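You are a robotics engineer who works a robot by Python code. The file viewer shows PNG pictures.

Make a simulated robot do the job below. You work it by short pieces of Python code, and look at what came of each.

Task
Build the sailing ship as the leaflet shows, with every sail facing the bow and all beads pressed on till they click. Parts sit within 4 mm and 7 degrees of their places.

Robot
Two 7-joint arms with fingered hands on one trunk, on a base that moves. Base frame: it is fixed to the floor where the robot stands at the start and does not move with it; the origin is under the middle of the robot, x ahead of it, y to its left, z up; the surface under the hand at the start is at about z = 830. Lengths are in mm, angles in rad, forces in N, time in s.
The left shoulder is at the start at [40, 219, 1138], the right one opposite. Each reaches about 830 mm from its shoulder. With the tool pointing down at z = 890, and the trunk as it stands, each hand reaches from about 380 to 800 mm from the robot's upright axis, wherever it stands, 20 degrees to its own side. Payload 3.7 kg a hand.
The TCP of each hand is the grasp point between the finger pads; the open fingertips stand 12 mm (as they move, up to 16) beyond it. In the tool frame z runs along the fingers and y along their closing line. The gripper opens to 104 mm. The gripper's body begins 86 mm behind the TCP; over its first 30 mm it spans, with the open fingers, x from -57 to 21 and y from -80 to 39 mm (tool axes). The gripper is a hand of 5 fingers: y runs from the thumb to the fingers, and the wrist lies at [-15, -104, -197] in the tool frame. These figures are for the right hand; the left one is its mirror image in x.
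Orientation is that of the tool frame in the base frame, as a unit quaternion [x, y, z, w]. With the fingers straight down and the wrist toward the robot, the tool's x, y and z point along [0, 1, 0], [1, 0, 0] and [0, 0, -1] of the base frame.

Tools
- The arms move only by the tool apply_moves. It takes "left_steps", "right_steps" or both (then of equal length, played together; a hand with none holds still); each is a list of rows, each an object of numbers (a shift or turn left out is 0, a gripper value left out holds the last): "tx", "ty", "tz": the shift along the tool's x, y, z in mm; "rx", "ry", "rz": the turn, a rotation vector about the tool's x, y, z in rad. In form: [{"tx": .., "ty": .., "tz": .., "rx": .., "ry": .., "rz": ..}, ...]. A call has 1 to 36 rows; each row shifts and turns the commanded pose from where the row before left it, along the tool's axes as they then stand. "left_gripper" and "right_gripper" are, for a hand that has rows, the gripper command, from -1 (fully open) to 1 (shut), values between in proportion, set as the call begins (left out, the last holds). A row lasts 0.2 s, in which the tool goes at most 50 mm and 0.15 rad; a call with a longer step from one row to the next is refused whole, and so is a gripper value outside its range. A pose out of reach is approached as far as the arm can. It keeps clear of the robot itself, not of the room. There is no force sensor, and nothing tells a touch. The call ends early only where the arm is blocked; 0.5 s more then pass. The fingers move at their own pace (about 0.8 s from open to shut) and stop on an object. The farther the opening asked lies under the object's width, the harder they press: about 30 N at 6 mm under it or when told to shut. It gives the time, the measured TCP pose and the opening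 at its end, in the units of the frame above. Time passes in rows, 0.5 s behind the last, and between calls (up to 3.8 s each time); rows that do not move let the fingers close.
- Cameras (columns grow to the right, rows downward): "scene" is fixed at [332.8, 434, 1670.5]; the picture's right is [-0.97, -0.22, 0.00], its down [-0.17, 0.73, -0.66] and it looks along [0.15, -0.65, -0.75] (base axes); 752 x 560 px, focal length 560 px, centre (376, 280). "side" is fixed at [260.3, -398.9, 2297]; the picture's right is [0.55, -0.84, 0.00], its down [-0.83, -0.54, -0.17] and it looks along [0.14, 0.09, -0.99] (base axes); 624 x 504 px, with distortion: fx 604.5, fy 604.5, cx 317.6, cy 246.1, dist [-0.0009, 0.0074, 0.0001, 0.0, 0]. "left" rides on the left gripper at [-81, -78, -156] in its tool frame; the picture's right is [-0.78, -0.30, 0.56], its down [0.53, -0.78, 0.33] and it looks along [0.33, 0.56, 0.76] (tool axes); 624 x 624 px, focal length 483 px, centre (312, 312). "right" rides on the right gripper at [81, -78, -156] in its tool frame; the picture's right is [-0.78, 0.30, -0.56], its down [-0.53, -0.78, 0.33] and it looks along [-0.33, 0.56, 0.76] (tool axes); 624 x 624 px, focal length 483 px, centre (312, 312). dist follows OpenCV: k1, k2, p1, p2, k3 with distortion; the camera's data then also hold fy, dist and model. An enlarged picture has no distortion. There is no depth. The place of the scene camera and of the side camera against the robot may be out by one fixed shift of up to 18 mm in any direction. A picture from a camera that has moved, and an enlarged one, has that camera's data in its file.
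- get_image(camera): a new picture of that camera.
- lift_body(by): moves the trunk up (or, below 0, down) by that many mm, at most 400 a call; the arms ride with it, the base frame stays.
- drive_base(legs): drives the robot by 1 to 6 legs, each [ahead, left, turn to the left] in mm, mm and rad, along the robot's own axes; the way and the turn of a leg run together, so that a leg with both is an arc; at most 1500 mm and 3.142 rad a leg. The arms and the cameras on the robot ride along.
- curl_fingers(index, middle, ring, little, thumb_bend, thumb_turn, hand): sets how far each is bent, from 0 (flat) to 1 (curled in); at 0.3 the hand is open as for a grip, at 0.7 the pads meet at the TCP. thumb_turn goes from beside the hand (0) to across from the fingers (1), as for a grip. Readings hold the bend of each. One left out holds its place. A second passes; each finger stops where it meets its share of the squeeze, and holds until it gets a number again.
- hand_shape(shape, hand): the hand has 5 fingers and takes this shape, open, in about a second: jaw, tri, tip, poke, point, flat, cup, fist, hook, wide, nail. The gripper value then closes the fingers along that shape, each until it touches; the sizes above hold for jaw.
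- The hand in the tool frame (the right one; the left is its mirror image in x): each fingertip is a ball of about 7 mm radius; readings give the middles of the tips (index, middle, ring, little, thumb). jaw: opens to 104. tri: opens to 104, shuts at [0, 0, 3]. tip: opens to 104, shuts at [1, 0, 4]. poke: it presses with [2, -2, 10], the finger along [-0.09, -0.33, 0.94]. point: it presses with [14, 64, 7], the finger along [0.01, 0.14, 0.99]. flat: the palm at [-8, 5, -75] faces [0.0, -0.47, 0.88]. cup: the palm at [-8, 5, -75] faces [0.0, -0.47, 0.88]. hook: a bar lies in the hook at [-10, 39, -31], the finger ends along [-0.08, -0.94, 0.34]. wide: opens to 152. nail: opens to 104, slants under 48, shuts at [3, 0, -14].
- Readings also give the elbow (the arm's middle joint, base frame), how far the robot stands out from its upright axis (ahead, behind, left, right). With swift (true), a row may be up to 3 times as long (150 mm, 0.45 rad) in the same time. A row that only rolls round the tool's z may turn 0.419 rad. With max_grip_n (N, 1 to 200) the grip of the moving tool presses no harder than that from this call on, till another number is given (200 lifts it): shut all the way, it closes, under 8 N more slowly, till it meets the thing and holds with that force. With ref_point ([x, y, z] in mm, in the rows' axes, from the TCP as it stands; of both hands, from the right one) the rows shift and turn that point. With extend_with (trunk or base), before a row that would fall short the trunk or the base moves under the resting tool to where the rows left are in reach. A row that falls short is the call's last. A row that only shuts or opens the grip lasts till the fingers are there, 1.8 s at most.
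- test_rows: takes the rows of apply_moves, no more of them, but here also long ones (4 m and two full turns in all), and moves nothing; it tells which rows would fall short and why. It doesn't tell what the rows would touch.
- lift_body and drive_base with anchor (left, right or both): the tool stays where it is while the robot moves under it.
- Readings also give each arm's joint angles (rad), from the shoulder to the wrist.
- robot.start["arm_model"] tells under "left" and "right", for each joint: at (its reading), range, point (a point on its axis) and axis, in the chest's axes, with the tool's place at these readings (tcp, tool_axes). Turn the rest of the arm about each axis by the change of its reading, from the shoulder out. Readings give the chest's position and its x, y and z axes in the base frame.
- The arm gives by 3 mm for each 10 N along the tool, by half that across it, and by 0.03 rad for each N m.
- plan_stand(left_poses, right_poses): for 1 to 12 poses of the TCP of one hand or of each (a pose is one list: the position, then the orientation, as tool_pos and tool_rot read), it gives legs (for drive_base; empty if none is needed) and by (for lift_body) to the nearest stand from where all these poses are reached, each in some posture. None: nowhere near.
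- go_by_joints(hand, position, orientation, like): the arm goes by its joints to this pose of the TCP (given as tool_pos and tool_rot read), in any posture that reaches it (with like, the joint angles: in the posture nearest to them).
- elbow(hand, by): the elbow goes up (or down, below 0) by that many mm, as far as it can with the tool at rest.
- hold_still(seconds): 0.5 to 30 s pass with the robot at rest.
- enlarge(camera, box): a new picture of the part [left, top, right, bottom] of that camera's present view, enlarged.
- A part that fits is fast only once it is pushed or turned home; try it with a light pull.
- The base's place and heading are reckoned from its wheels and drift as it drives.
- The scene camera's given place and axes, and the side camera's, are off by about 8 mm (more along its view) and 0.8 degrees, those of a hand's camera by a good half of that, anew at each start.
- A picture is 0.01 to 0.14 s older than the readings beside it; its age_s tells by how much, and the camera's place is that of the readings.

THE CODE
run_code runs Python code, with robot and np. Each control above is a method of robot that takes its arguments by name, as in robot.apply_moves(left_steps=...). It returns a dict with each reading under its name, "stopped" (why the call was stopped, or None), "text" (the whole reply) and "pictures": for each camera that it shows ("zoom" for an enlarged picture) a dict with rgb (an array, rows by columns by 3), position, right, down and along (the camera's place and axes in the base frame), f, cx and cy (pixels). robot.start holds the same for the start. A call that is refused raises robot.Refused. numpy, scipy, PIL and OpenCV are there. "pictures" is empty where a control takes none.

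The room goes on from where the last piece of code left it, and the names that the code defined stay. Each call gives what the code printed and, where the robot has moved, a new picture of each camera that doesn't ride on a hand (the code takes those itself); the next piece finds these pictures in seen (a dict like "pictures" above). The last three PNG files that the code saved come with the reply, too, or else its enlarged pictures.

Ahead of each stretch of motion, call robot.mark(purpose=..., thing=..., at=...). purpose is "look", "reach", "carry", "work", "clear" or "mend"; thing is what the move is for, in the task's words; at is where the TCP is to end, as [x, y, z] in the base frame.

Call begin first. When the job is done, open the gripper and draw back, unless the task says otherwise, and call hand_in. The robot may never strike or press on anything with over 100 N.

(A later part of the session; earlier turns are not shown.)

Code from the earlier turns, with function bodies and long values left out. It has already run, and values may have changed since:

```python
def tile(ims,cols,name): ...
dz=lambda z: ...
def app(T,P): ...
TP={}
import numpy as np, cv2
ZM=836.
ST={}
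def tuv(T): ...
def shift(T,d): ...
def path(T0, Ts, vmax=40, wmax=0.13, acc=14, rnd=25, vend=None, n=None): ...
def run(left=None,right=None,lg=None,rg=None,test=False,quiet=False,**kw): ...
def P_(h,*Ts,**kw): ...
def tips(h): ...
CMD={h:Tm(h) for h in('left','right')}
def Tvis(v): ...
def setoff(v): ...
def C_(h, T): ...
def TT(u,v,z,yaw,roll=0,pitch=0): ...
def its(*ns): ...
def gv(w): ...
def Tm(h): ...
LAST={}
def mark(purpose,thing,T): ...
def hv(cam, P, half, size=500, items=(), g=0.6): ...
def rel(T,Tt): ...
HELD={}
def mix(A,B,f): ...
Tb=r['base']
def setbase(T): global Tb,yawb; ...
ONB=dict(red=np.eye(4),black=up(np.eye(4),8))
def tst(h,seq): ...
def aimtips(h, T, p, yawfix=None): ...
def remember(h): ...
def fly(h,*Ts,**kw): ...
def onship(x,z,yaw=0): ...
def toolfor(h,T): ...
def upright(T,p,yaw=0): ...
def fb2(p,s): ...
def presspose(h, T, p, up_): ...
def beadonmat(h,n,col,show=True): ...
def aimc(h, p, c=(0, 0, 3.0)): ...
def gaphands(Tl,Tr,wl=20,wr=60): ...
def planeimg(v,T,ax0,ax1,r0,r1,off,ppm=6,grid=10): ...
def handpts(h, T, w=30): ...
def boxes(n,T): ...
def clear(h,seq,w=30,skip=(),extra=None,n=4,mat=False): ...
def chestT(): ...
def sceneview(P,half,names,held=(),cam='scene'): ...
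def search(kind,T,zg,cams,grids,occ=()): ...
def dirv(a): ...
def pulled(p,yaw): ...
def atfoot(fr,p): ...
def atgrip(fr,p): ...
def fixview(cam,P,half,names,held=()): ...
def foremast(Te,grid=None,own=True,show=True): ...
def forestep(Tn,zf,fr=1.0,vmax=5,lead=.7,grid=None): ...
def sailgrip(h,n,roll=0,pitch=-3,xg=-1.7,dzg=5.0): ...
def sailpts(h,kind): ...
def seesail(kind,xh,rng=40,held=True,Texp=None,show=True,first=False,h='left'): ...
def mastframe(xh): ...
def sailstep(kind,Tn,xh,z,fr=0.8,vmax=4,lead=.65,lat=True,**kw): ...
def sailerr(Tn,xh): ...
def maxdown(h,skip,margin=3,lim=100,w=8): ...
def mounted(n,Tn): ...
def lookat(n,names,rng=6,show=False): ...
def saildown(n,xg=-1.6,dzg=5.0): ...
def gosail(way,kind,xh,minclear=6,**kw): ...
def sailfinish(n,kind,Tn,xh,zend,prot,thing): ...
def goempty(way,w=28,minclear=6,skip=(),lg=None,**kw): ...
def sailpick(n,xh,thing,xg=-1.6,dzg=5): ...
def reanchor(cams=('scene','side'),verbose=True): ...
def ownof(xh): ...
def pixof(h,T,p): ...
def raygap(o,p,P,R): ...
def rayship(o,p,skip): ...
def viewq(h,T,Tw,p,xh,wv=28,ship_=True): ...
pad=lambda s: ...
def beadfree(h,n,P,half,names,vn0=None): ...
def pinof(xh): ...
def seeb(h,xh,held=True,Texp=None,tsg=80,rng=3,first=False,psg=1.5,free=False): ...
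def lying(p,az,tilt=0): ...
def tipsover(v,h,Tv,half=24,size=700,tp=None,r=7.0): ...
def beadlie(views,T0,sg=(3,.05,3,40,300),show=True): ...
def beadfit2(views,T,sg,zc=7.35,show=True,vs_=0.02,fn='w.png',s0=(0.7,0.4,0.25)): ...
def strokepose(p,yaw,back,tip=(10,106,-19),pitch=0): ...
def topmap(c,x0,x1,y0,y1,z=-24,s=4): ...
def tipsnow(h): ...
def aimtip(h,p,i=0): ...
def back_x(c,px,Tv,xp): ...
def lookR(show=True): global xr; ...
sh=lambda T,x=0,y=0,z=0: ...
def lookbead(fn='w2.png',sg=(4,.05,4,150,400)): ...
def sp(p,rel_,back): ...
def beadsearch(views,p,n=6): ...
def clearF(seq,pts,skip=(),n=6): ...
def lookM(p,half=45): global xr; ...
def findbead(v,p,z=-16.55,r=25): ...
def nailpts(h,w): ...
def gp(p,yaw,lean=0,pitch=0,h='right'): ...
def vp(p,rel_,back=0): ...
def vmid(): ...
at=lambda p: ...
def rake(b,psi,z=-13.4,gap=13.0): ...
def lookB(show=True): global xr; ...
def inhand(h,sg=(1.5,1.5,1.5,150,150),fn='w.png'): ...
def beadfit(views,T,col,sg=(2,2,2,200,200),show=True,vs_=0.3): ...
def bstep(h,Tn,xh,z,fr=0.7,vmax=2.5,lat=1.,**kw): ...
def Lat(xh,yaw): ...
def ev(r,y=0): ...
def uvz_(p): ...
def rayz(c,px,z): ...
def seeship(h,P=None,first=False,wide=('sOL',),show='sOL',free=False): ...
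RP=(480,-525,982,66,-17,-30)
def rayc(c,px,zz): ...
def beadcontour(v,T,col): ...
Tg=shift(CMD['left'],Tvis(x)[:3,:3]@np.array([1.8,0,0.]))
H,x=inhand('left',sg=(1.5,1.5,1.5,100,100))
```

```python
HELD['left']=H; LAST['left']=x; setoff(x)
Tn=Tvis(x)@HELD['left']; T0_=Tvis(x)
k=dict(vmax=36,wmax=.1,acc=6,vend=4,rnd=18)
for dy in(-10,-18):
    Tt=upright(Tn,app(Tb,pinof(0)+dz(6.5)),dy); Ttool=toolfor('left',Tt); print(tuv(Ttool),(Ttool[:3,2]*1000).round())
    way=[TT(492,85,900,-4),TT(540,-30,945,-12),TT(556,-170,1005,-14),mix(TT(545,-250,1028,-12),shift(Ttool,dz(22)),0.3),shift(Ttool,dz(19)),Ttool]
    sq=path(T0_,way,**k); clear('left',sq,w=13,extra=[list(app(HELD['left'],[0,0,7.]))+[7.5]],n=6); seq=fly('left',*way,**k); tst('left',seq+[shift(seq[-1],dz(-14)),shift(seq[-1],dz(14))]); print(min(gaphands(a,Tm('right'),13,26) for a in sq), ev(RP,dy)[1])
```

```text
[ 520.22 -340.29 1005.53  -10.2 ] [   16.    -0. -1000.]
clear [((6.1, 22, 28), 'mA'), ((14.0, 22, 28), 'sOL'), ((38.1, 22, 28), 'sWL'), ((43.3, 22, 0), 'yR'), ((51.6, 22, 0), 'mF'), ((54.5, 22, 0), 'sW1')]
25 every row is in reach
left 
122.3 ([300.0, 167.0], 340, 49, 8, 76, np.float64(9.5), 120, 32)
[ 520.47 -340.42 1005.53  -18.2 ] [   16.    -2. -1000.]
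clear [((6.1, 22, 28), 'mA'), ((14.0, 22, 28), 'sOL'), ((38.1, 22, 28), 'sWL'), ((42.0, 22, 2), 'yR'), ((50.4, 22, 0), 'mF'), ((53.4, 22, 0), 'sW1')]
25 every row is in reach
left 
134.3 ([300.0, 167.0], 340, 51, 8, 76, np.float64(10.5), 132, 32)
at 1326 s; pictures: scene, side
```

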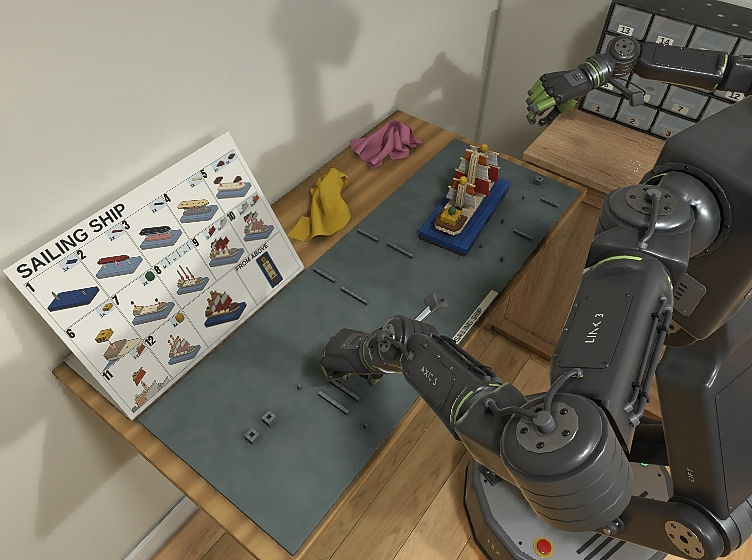

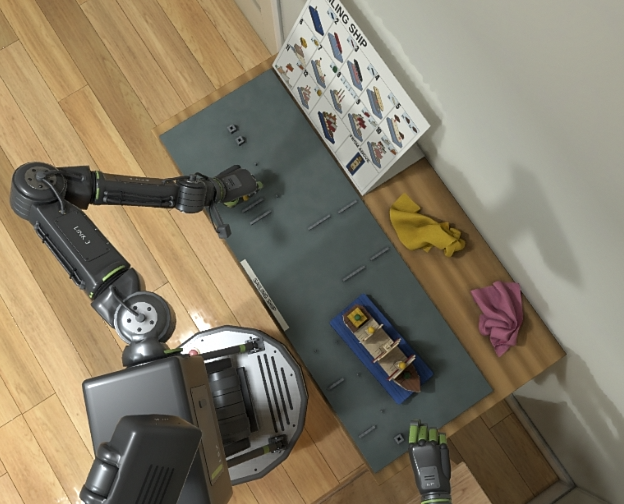

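```python
Tt=upright(Tn,app(Tb,pinof(0)+dz(7)),-14); Ttool=toolfor('left',Tt)
way=[TT(492,85,900,-4),TT(540,-30,945,-12),TT(556,-170,1005,-14),mix(TT(545,-250,1028,-14),shift(Ttool,dz(22)),0.3),shift(Ttool,dz(19)),Ttool]
seq=fly('left',*way,**k)
run(left=seq); print(tips('left')[[0,4]],ST['left_joint angles'])
Tn,vs=seeb('left',0,tsg=60,rng=5,psg=1.5); remember('left')
```

```text
left t 1331.3 rows 23 cmd [ 522.38 -341.5  1005.61  -14.45] dev [-2.69  0.22  1.69 -3.72 10.72  5.28] w 11.1
[[ -3.5  11.3 -14.5]
 [ -2.7 -15.5 -14.5]] [1.665, 0.508, -1.693, 2.026, 0.946, -1.51, 1.656]
bead d [ 0.13  0.14 -0.11 -4.91 -0.08 -0.01 -0.05 -0.05 -0.08 -0.  ] cost 49.1 inliers [135, 103] of [158, 177]
base moved [-0.13  0.04  0.13] pin [  0.29  -0.03 142.  ] sleeve top [ -0.02  -0.13 133.99] 
bead [  1.54  -0.69 150.19] axis [-9. -0.] tips [[7.2, 9.4, 160.6], [-2.9, -15.4, 160.2]] t 1331.3
at 1331 s; pictures: scene, side, w.png, w2.png
```

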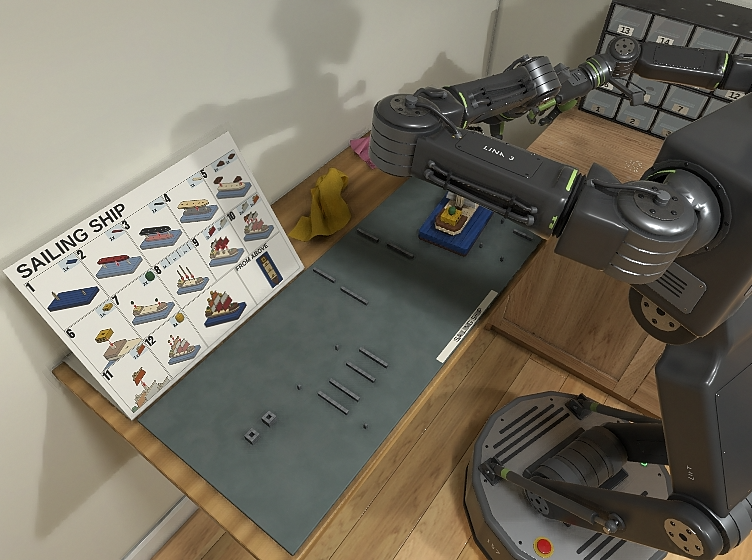

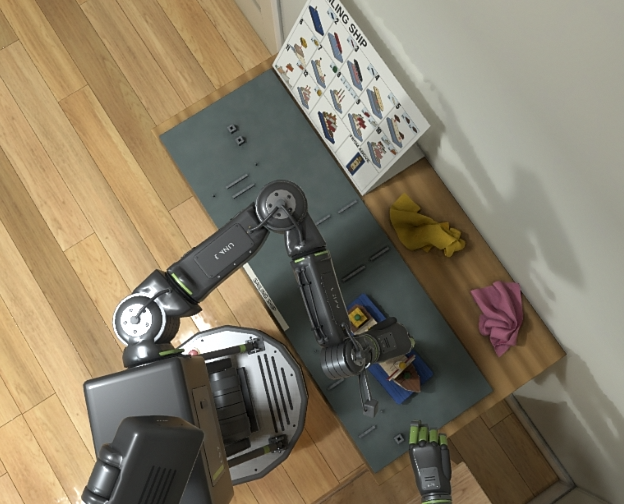

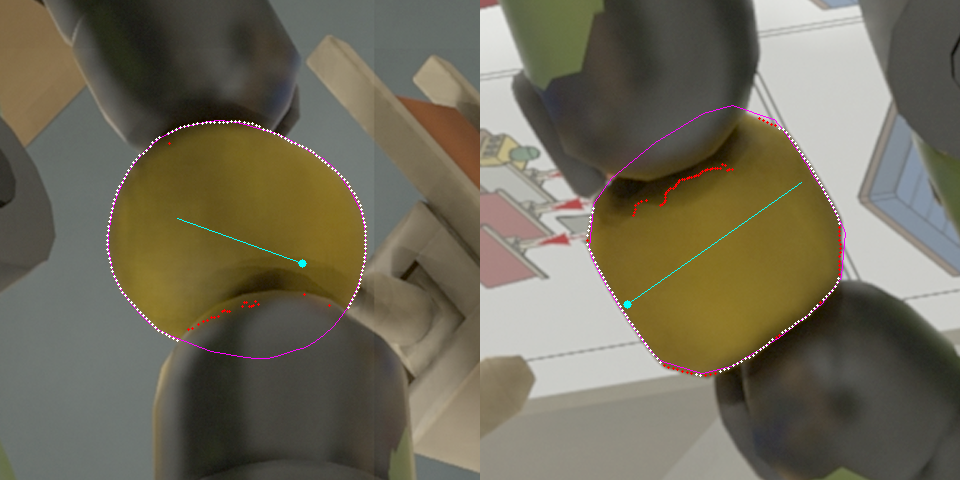

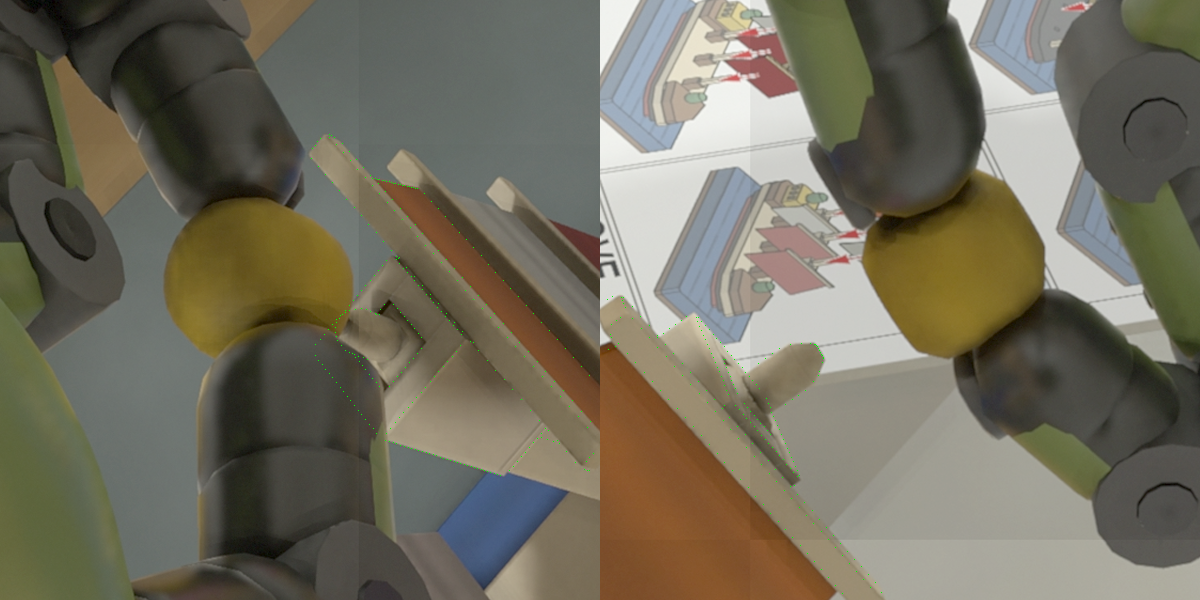

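```python
tipz=pinof(0)[2]
Tn,vs=bstep('left',Tn,0,tipz+0.6,fr=0.5,tsg=50)
```

```text
left t 1332.4 rows 4 cmd [ 522.89 -340.16  998.03  -14.46] dev [-3.85  0.12  1.07 -1.32 12.08  7.19] w 11.1
[[-3.5, 11.3, -14.5], [-2.7, -15.5, -14.5]]
bead d [ -0.02   0.01  -0.03   6.4  -18.87  -0.03  -0.06  -0.08  -0.12   0.  ] cost 60.0 inliers [136, 89] of [162, 179]
base moved [-0.1   0.01 -0.04] pin [  0.33   0.01 141.77] sleeve top [ -0.02  -0.12 134.02] 
bead [ -0.38   0.   142.66] axis [  7. -14.] tips [[5.5, 10.0, 153.0], [-4.7, -14.8, 152.8]] t 1332.4
at 1332 s; pictures: scene, side, w.png, w2.png
```

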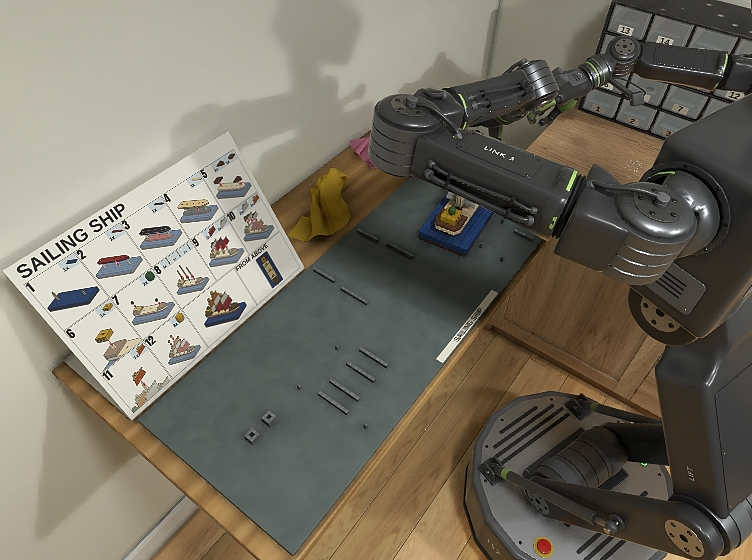

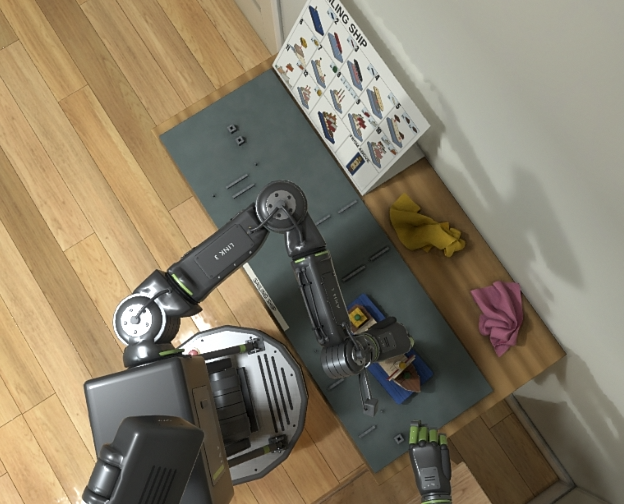

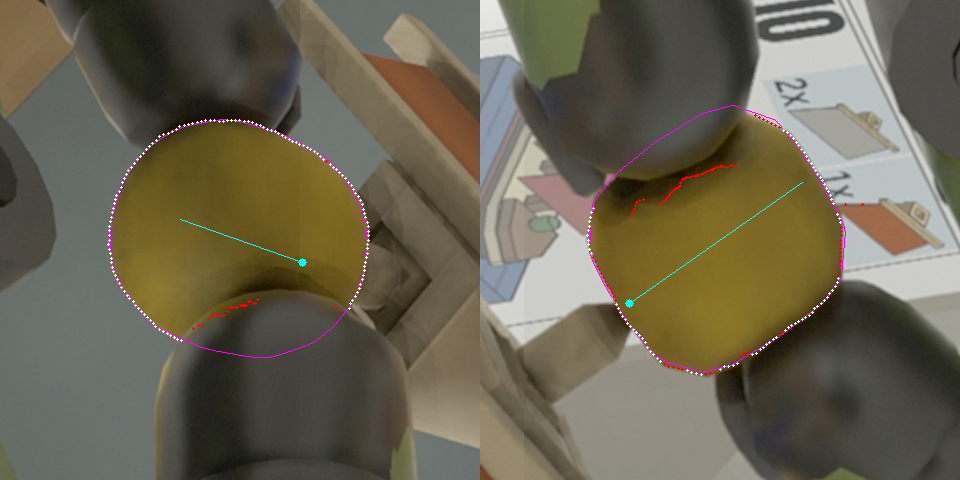

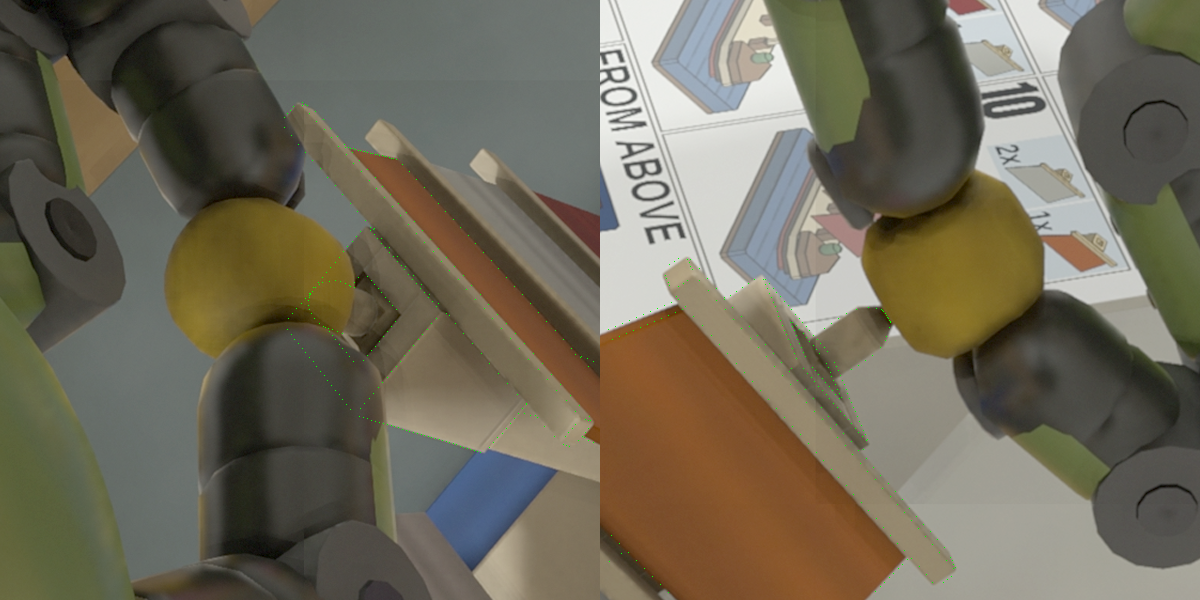

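```python
Tn,vs=bstep('left',Tn,0,tipz-3,fr=0,lat=0.9,tsg=50)
```

```text
left t 1333.2 rows 3 cmd [ 522.97 -340.79  994.37  -14.46] dev [-2.15  0.66  1.43 -4.14 11.86  7.16] w 11.1
[[-3.5, 11.3, -14.5], [-2.7, -15.5, -14.5]]
bead d [-0.07 -0.05  0.11  1.25 14.28 -0.03 -0.04 -0.04 -0.09  0.04] cost 61.1 inliers [133, 91] of [162, 179]
base moved [ 0.21 -0.01  0.02] pin [  0.49  -0.62 141.48] sleeve top [ -0.33  -0.13 134.04] 
bead [ -0.28  -0.4  139.79] axis [8. 0.] tips [[5.5, 9.8, 150.0], [-4.7, -15.0, 149.9]] t 1333.2
at 1333 s; pictures: scene, side, w.png, w2.png
```

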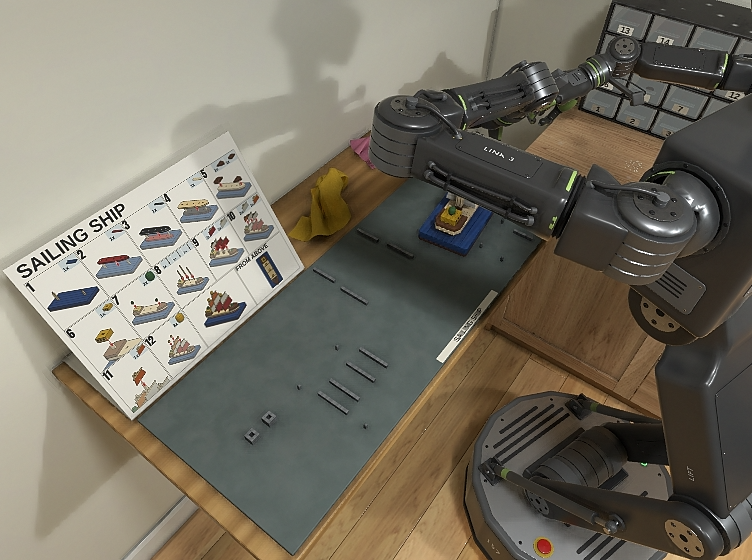

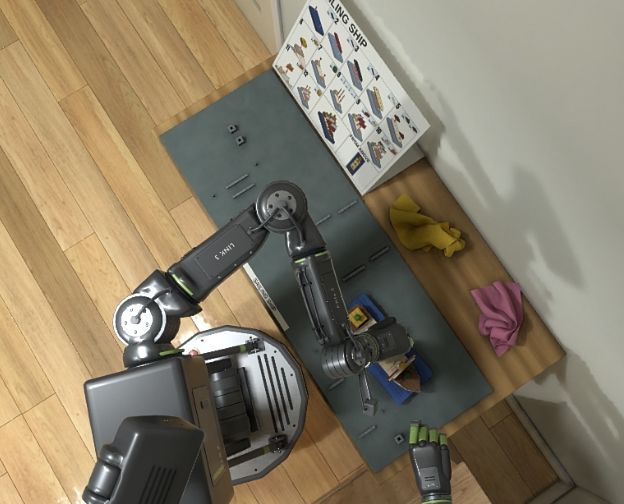

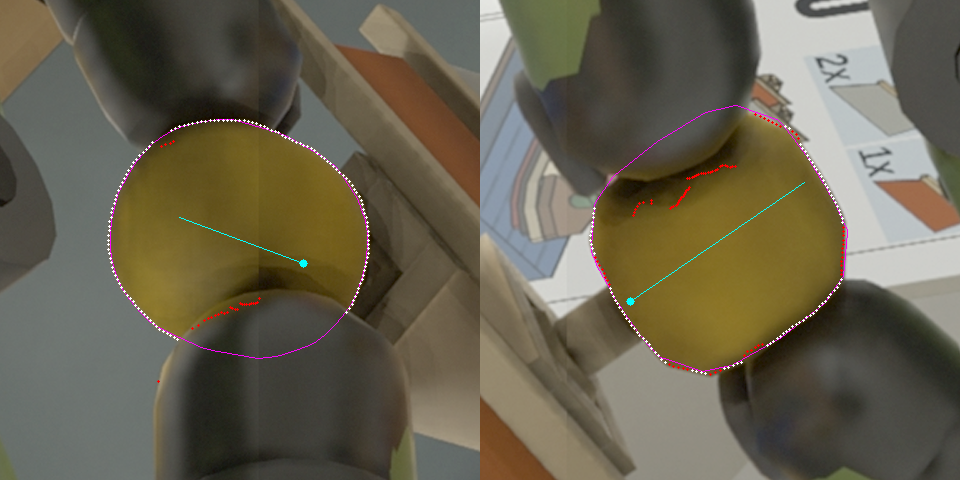

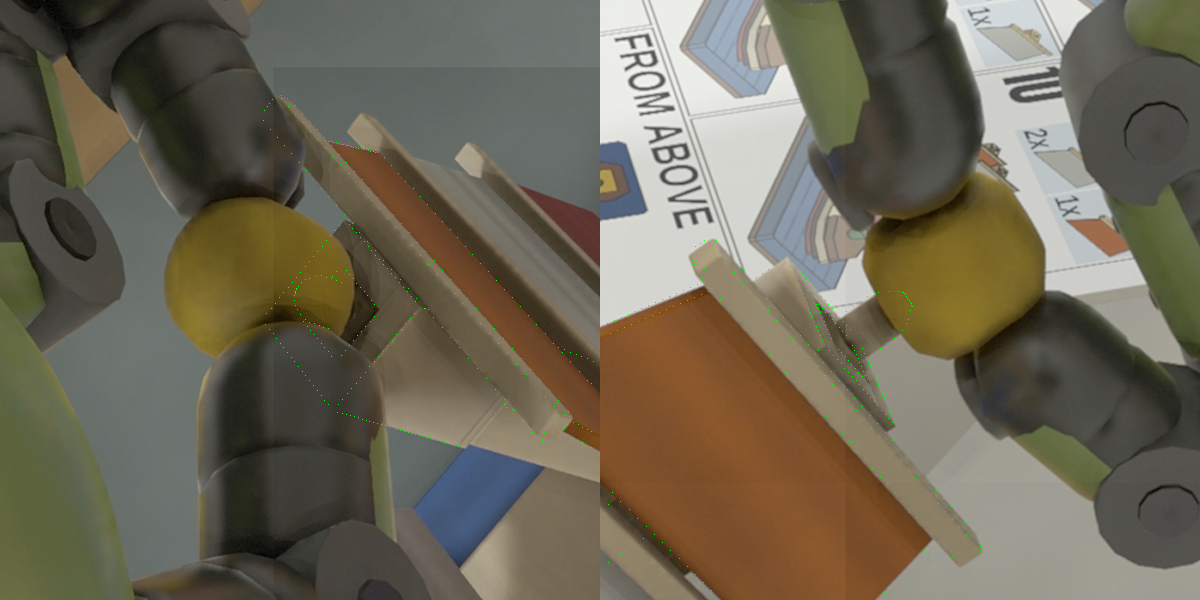

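```python
Tn,vs=bstep('left',Tn,0,135.9,fr=0,lat=0,tsg=50)
```

```text
left t 1334.0 rows 3 cmd [ 522.97 -340.79  990.47  -14.46] dev [-3.54  0.6   1.63 -4.14 11.86  7.16] w 11.1
[[-3.5, 11.3, -14.5], [-2.7, -15.5, -14.5]]
bead d [-0.01 -0.08  0.11 -5.17 -2.04 -0.02 -0.02  0.03 -0.02  0.07] cost 60.3 inliers [134, 94] of [164, 178]
base moved [-0.15 -0.08 -0.14] pin [  0.85  -0.37 141.37] sleeve top [ -0.14  -0.06 134.03] 
bead [  0.08  -0.34 136.32] axis [ 2. -2.] tips [[5.8, 9.8, 146.5], [-4.4, -15.0, 146.3]] t 1334.0
at 1334 s; pictures: scene, side, w.png, w2.png
```

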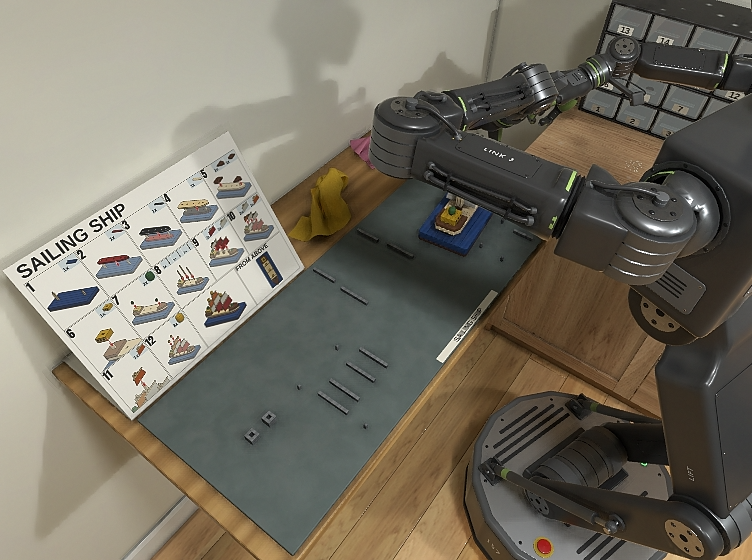

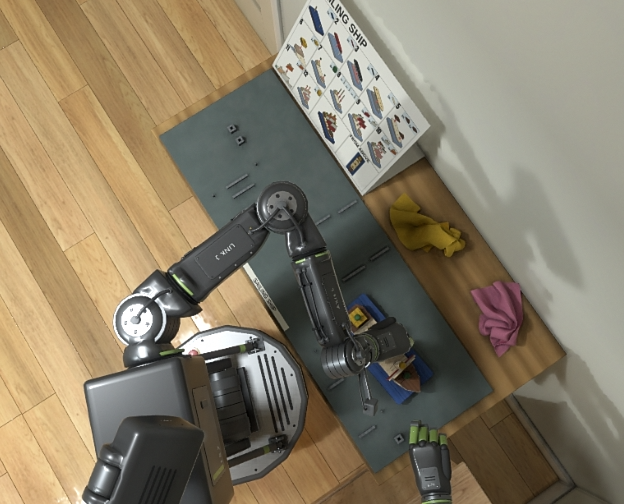

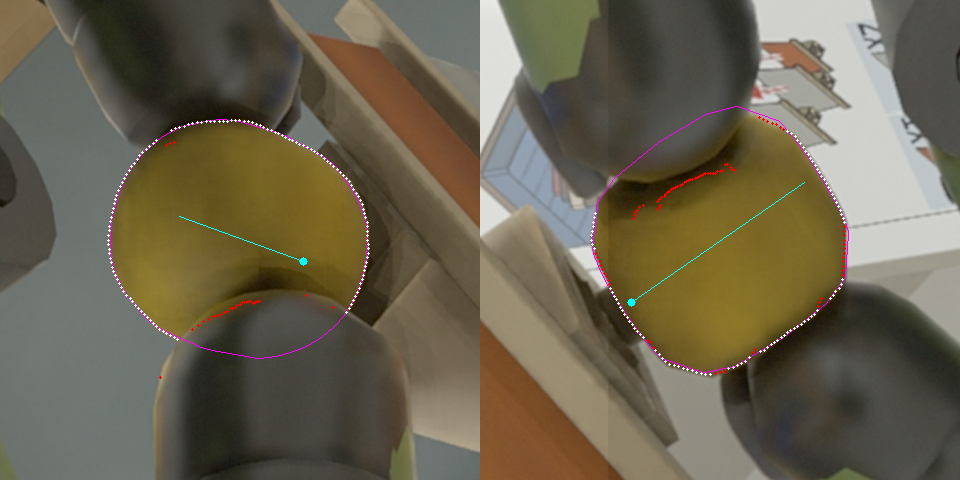

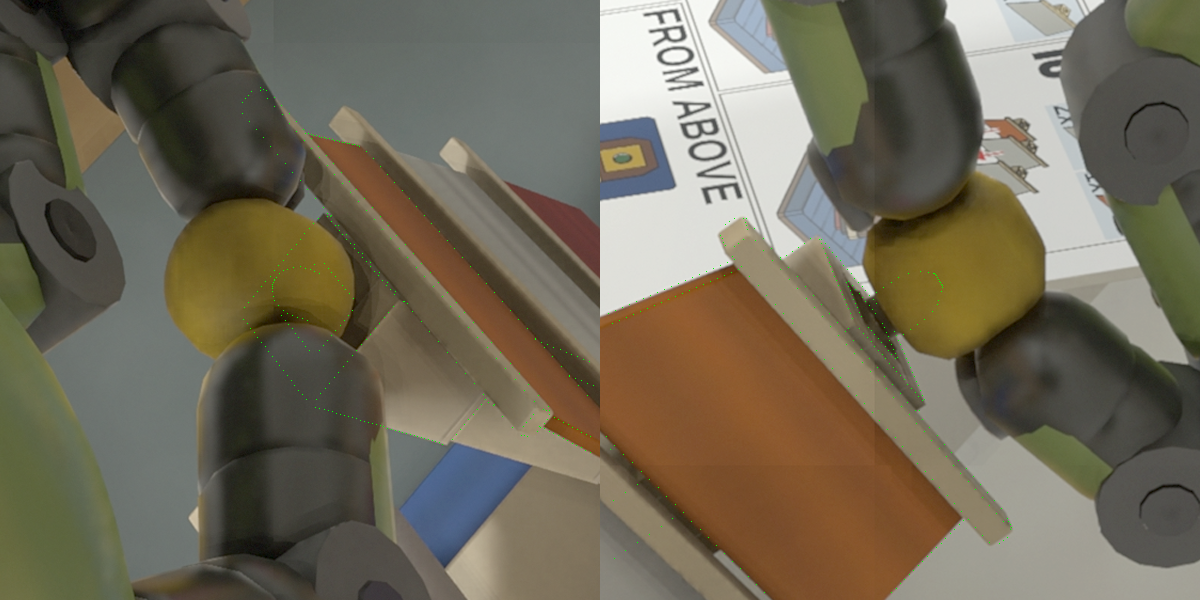

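```python
HELD.pop('left',None); Tv=Tvis(LAST['left'])
ptop=app(Tb,[0,-.2,136.0+14.7]); Tq=presspose('left',Tv,ptop,5); print(tuv(Tv),tuv(Tq))
mark('work','yellow bead',shift(Tq,dz(-7)))
run(left=[CMD['left']],lg=gv(22),max_grip_n=20); print(tips('left')[[0,4]])
run(left=P_('left',mix(shift(CMD['left'],dz(15)),C_('left',Tq),0.15),C_('left',Tq),vmax=9,wmax=.1,acc=6,vend=4,rnd=2))
Tn,vs=seeb('left',0,held=False,Texp=onship(0,135.9),tsg=50); zb0=rel(Tn,Tb)[2]
```

```text
[ 519.73 -340.    993.22  -14.18] [ 521.98 -339.12 1011.4   -14.18]
left t 1335.3 rows 1 cmd [ 522.97 -340.79  990.47  -14.46] dev [-3.23  0.41  1.53 -4.14 11.86  7.16] w 23.5
[[ -1.8  19.  -14.4]
 [ -2.3 -19.9 -15.1]]
left t 1336.6 rows 4 cmd [ 525.22 -339.92 1008.65  -14.45] dev [-1.78  0.05  1.75  5.24 12.42  5.5 ] w 23.5
bead d [ 0.25 -0.31  0.09 -4.4  -2.34 -0.03 -0.01  0.01 -0.06  0.07] cost 51.9 inliers [142, 135] of [180, 180]
base moved [0.03 0.1  0.18] pin [  0.89  -0.19 141.28] sleeve top [  0.1   -0.11 134.04] 
bead [  0.24  -0.44 135.99] axis [-2.  4.] tips [[6.3, 20.9, 163.0], [-7.0, -15.6, 163.7]] t 1336.6
at 1337 s; pictures: scene, side, w.png, w2.png
```

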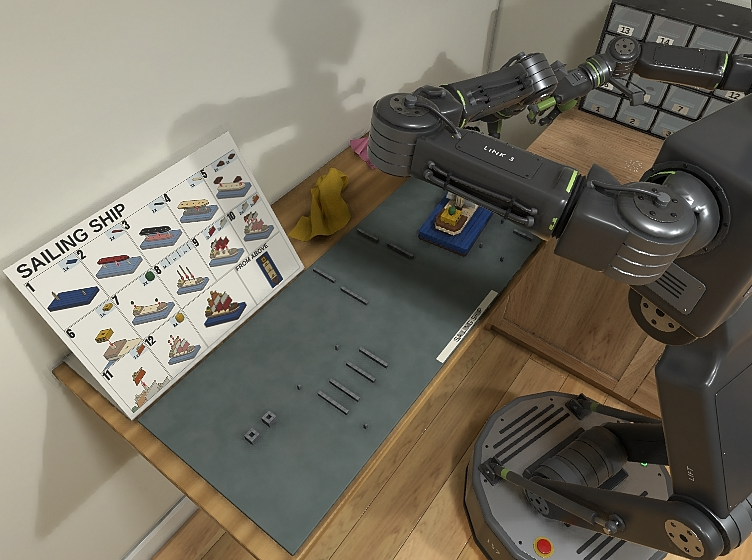

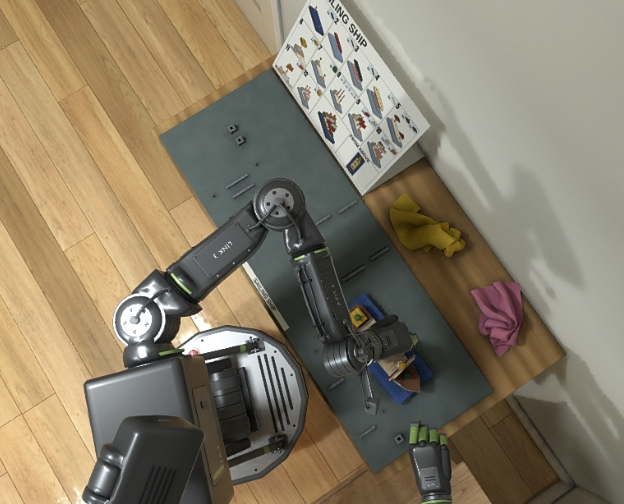

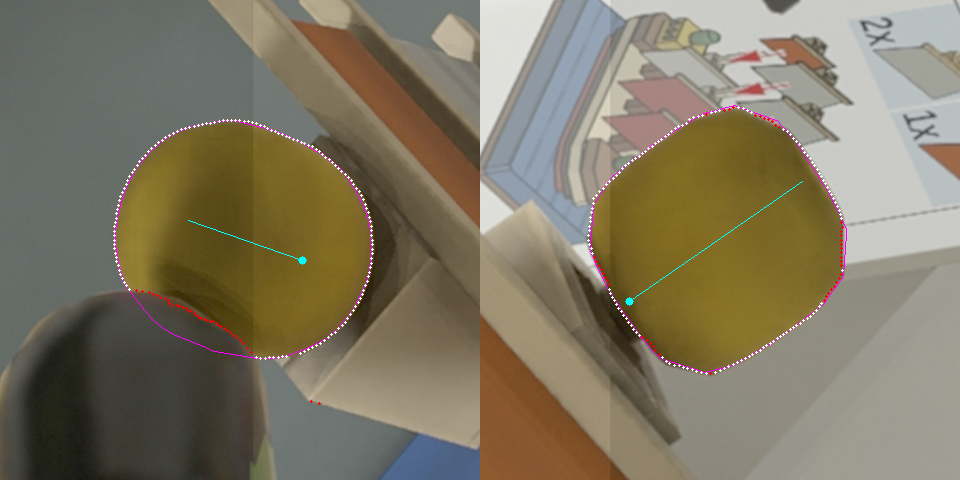

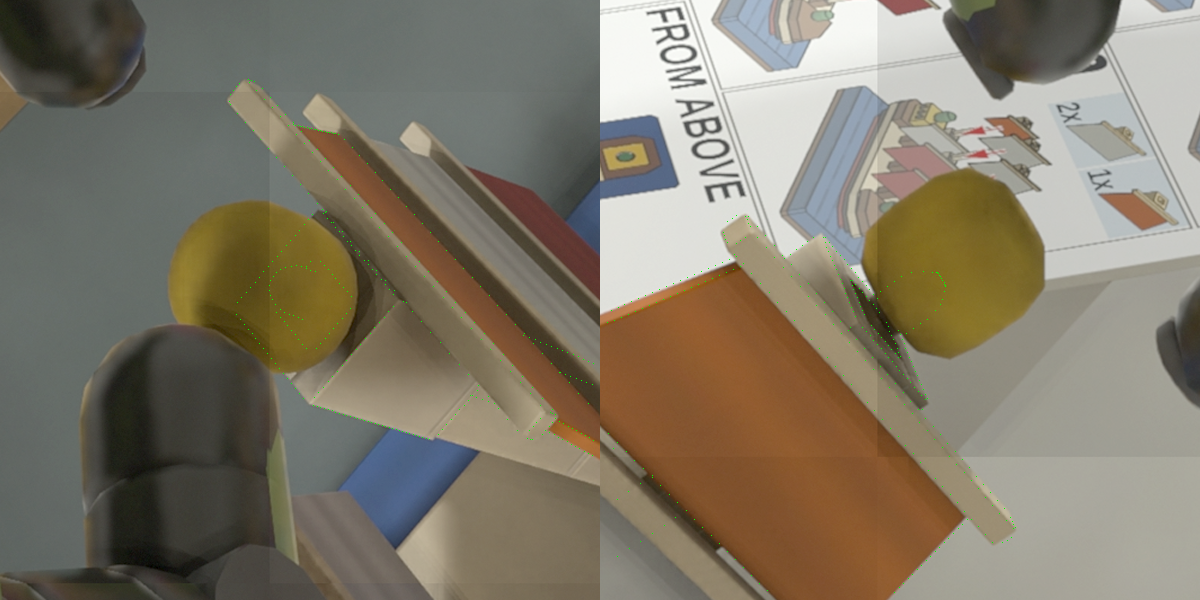

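```python
run(left=[CMD['left']],lg=1,max_grip_n=20); print(tips('left')[[0,4]])
Tg=aimtips('left',Tb,[0.0,-0.1,136.0+14.8+8.8]); print(Tg[:3,3]-CMD['left'][:3,3])
Tp1=shift(Tg,-Tg[:3,1]*0.9+Tg[:3,0]*0.3+dz(-10.8))
run(left=P_('left',shift(Tg,dz(1.5)),Tg,Tp1,vmax=3.5,acc=3,vend=1.5,rnd=1)+[Tp1]); print(tips('left')[[0,4]])
tile([hv('right',app(Tb,[0,0,138.]),28,600),hv('left',app(Tb,[0,0,138.]),28,600)],2,'w2.png')
```

```text
left t 1338.5 rows 1 cmd [ 525.22 -339.92 1008.65  -14.45] dev [-1.87  0.01  1.65  5.24 12.42  5.5 ] w 0.1
[[ -3.8   4.1 -13.2]
 [ -2.7  -8.1 -13.9]]
[-0.77  0.44 -2.55]
left t 1340.4 rows 7 cmd [ 523.54 -339.31  995.29  -14.45] dev [-1.43 -1.03  8.11 -6.9   4.36  5.41] w 0.1
[[ -4.2   2.2 -15. ]
 [ -1.8  -6.1 -15. ]]
at 1340 s; pictures: scene, side, w2.png
```

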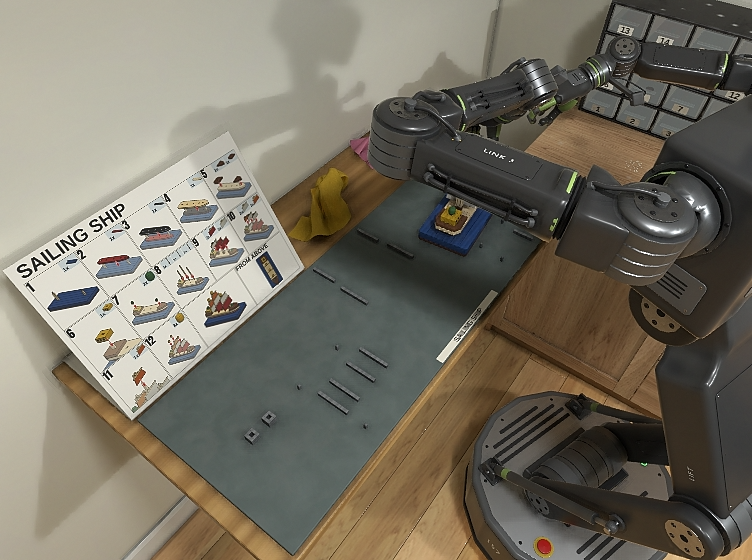

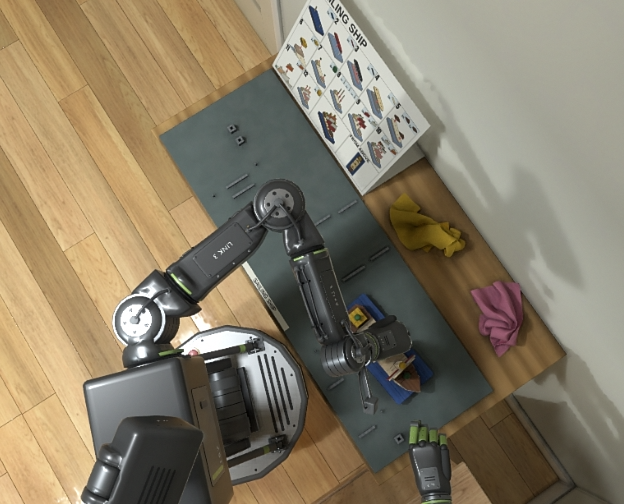

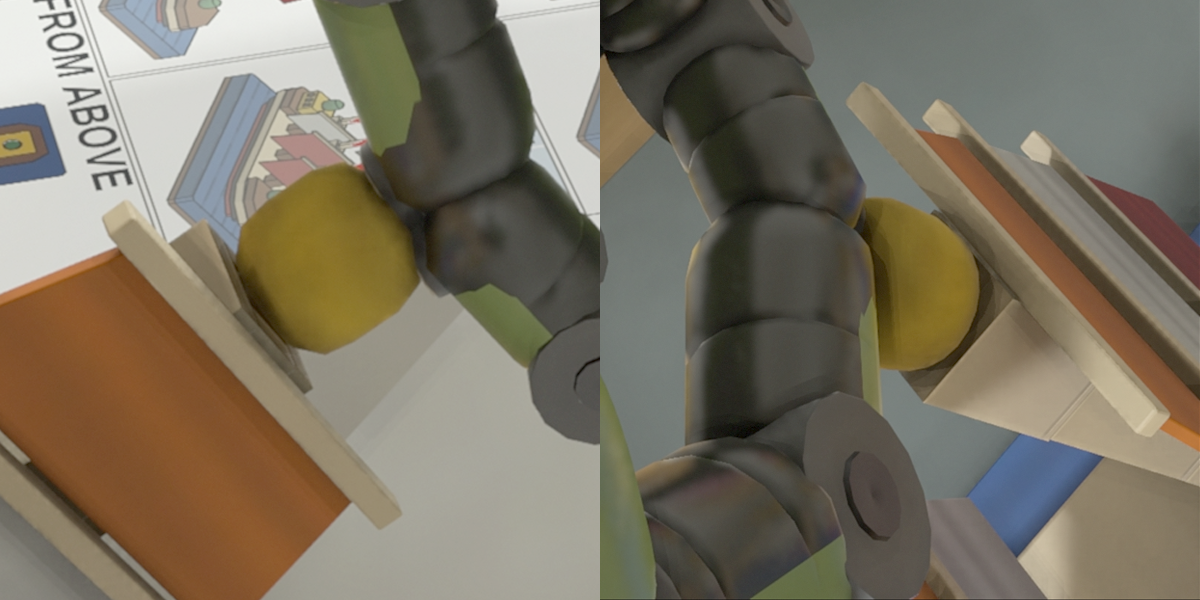

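```python
run(left=P_('left',shift(Tg,dz(2)),vmax=7,acc=5))
run(left=[CMD['left']],lg=gv(22)); print(tips('left')[[0,4]])
Tn,vs=seeb('left',0,held=False,Texp=onship(0,135.0),tsg=40); print(zb0,rel(Tn,Tb)[2])
```

```text
left t 1341.5 rows 3 cmd [ 524.34 -339.82 1008.1   -14.45] dev [-2.77  0.99  1.7   2.62  9.37  7.27] w 0.1
left t 1342.8 rows 1 cmd [ 524.34 -339.82 1008.1   -14.45] dev [-2.72  1.12  2.    2.4  12.19  7.27] w 22.8
[[ -2.7  19.2 -13.3]
 [ -2.1 -18.5 -15.6]]
bead d [ 0.59 -0.41 -0.18 -2.65  5.85 -0.03 -0.01 -0.   -0.07  0.05] cost 33.5 inliers [175, 116] of [180, 180]
base moved [ 0.08 -0.17 -0.1 ] pin [  0.91  -0.14 141.22] sleeve top [  0.15  -0.12 134.03] 
bead [  0.47  -0.26 134.82] axis [6. 3.] tips [[5.9, 19.6, 162.0], [-7.9, -15.5, 164.2]] t 1342.8
135.99152967320765 134.81873530453572
at 1343 s; pictures: scene, side, w.png, w2.png
```

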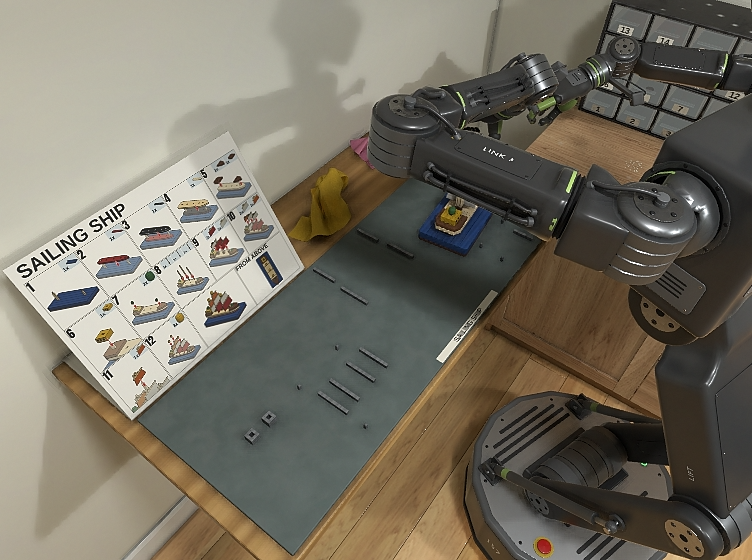

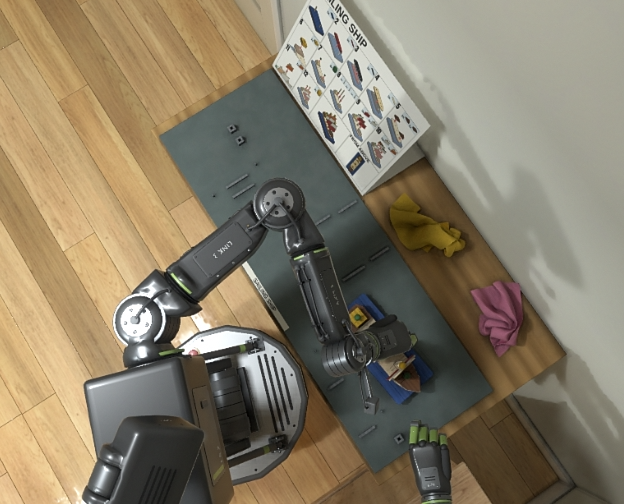

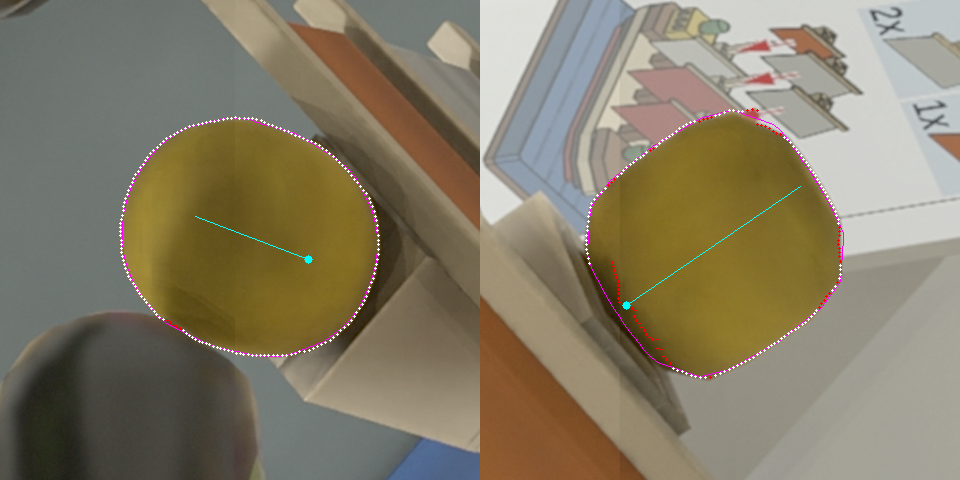

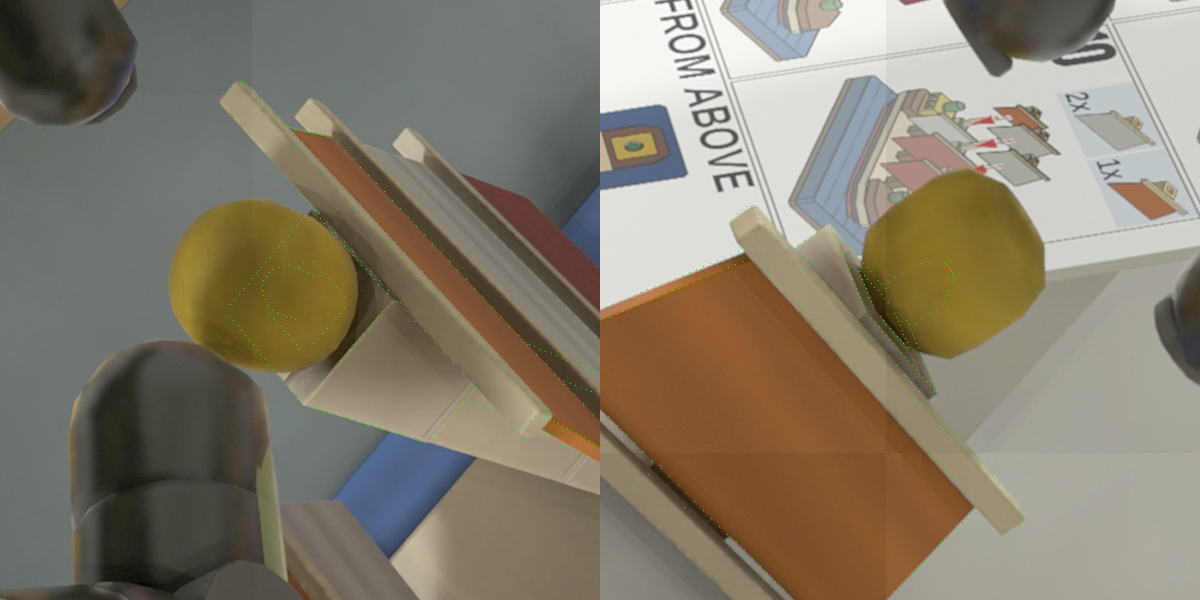

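```python
Tg2=aimtips('left',Tb,[0.3,-0.1,134.8+10.8])
mark('work','yellow bead',Tg2)
xa=hv('right',app(Tb,[0,0,128.]),40,600)
run(left=P_('left',shift(Tg2,dz(11)),Tg2,vmax=7,acc=5,vend=3,rnd=2))
run(left=[CMD['left']]*3,lg=gv(9),max_grip_n=2); print(tips('left')[[0,4]])
ONB0={k_:v.copy() for k_,v in ONB.items()}; Tpl=CMD['left'].copy()
run(left=[shift(Tpl,dz(z)) for z in(1.5,2.8,3.5)]); print(tips('left')[[0,4]])
xb=hv('right',app(Tb,[0,0,128.]),40,600)
for n in ownof(0): ONB[n]=shift(ONB[n],dz(2.4))
setbase(Tb)
Tn,vs=seeb('left',0,held=False,Texp=onship(0.3,137.3),tsg=30,free=True)
print({n:round(ONB[n][2,3]-ONB0[n][2,3],2) for n in ownof(0)})
tile([xa,xb],2,'w.png')
```

```text
left t 1344.0 rows 5 cmd [ 522.32 -341.34  990.63  -14.45] dev [-2.99  0.88  2.07  1.1  10.67  7.26] w 22.8
left t 1345.4 rows 3 cmd [ 522.32 -341.34  990.63  -14.45] dev [-3.16  1.02  2.37  2.4  12.19  7.27] w 11.5
[[ -3.7  11.7 -14.1]
 [ -3.6 -14.8 -15. ]]
left t 1346.5 rows 3 cmd [ 522.32 -341.34  994.13  -14.45] dev [-3.68  0.47  1.97  2.4  12.19  7.27] w 11.2
[[ -3.3  10.9 -14.5]
 [ -3.6 -14.8 -15. ]]
bead d [ 0.32 -1.03 -0.62 19.1   1.56 -0.04  0.   -0.01 -0.08  0.05] cost 59.7 inliers [129, 86] of [158, 177]
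base moved [-0.05 -0.08  0.06] pin [  1.04  -0.2  143.04] sleeve top [  0.39  -0.63 135.88] 
bead [  0.66  -0.8  136.68] axis [  2. -19.] tips [[5.6, 9.4, 148.4], [-3.2, -14.8, 148.8]] t 1346.5
{'mA': np.float64(1.82), 'sRR': np.float64(1.85), 'sWL': np.float64(1.81), 'sOL': np.float64(1.85)}
at 1347 s; pictures: scene, side, w2.png, w.png
```

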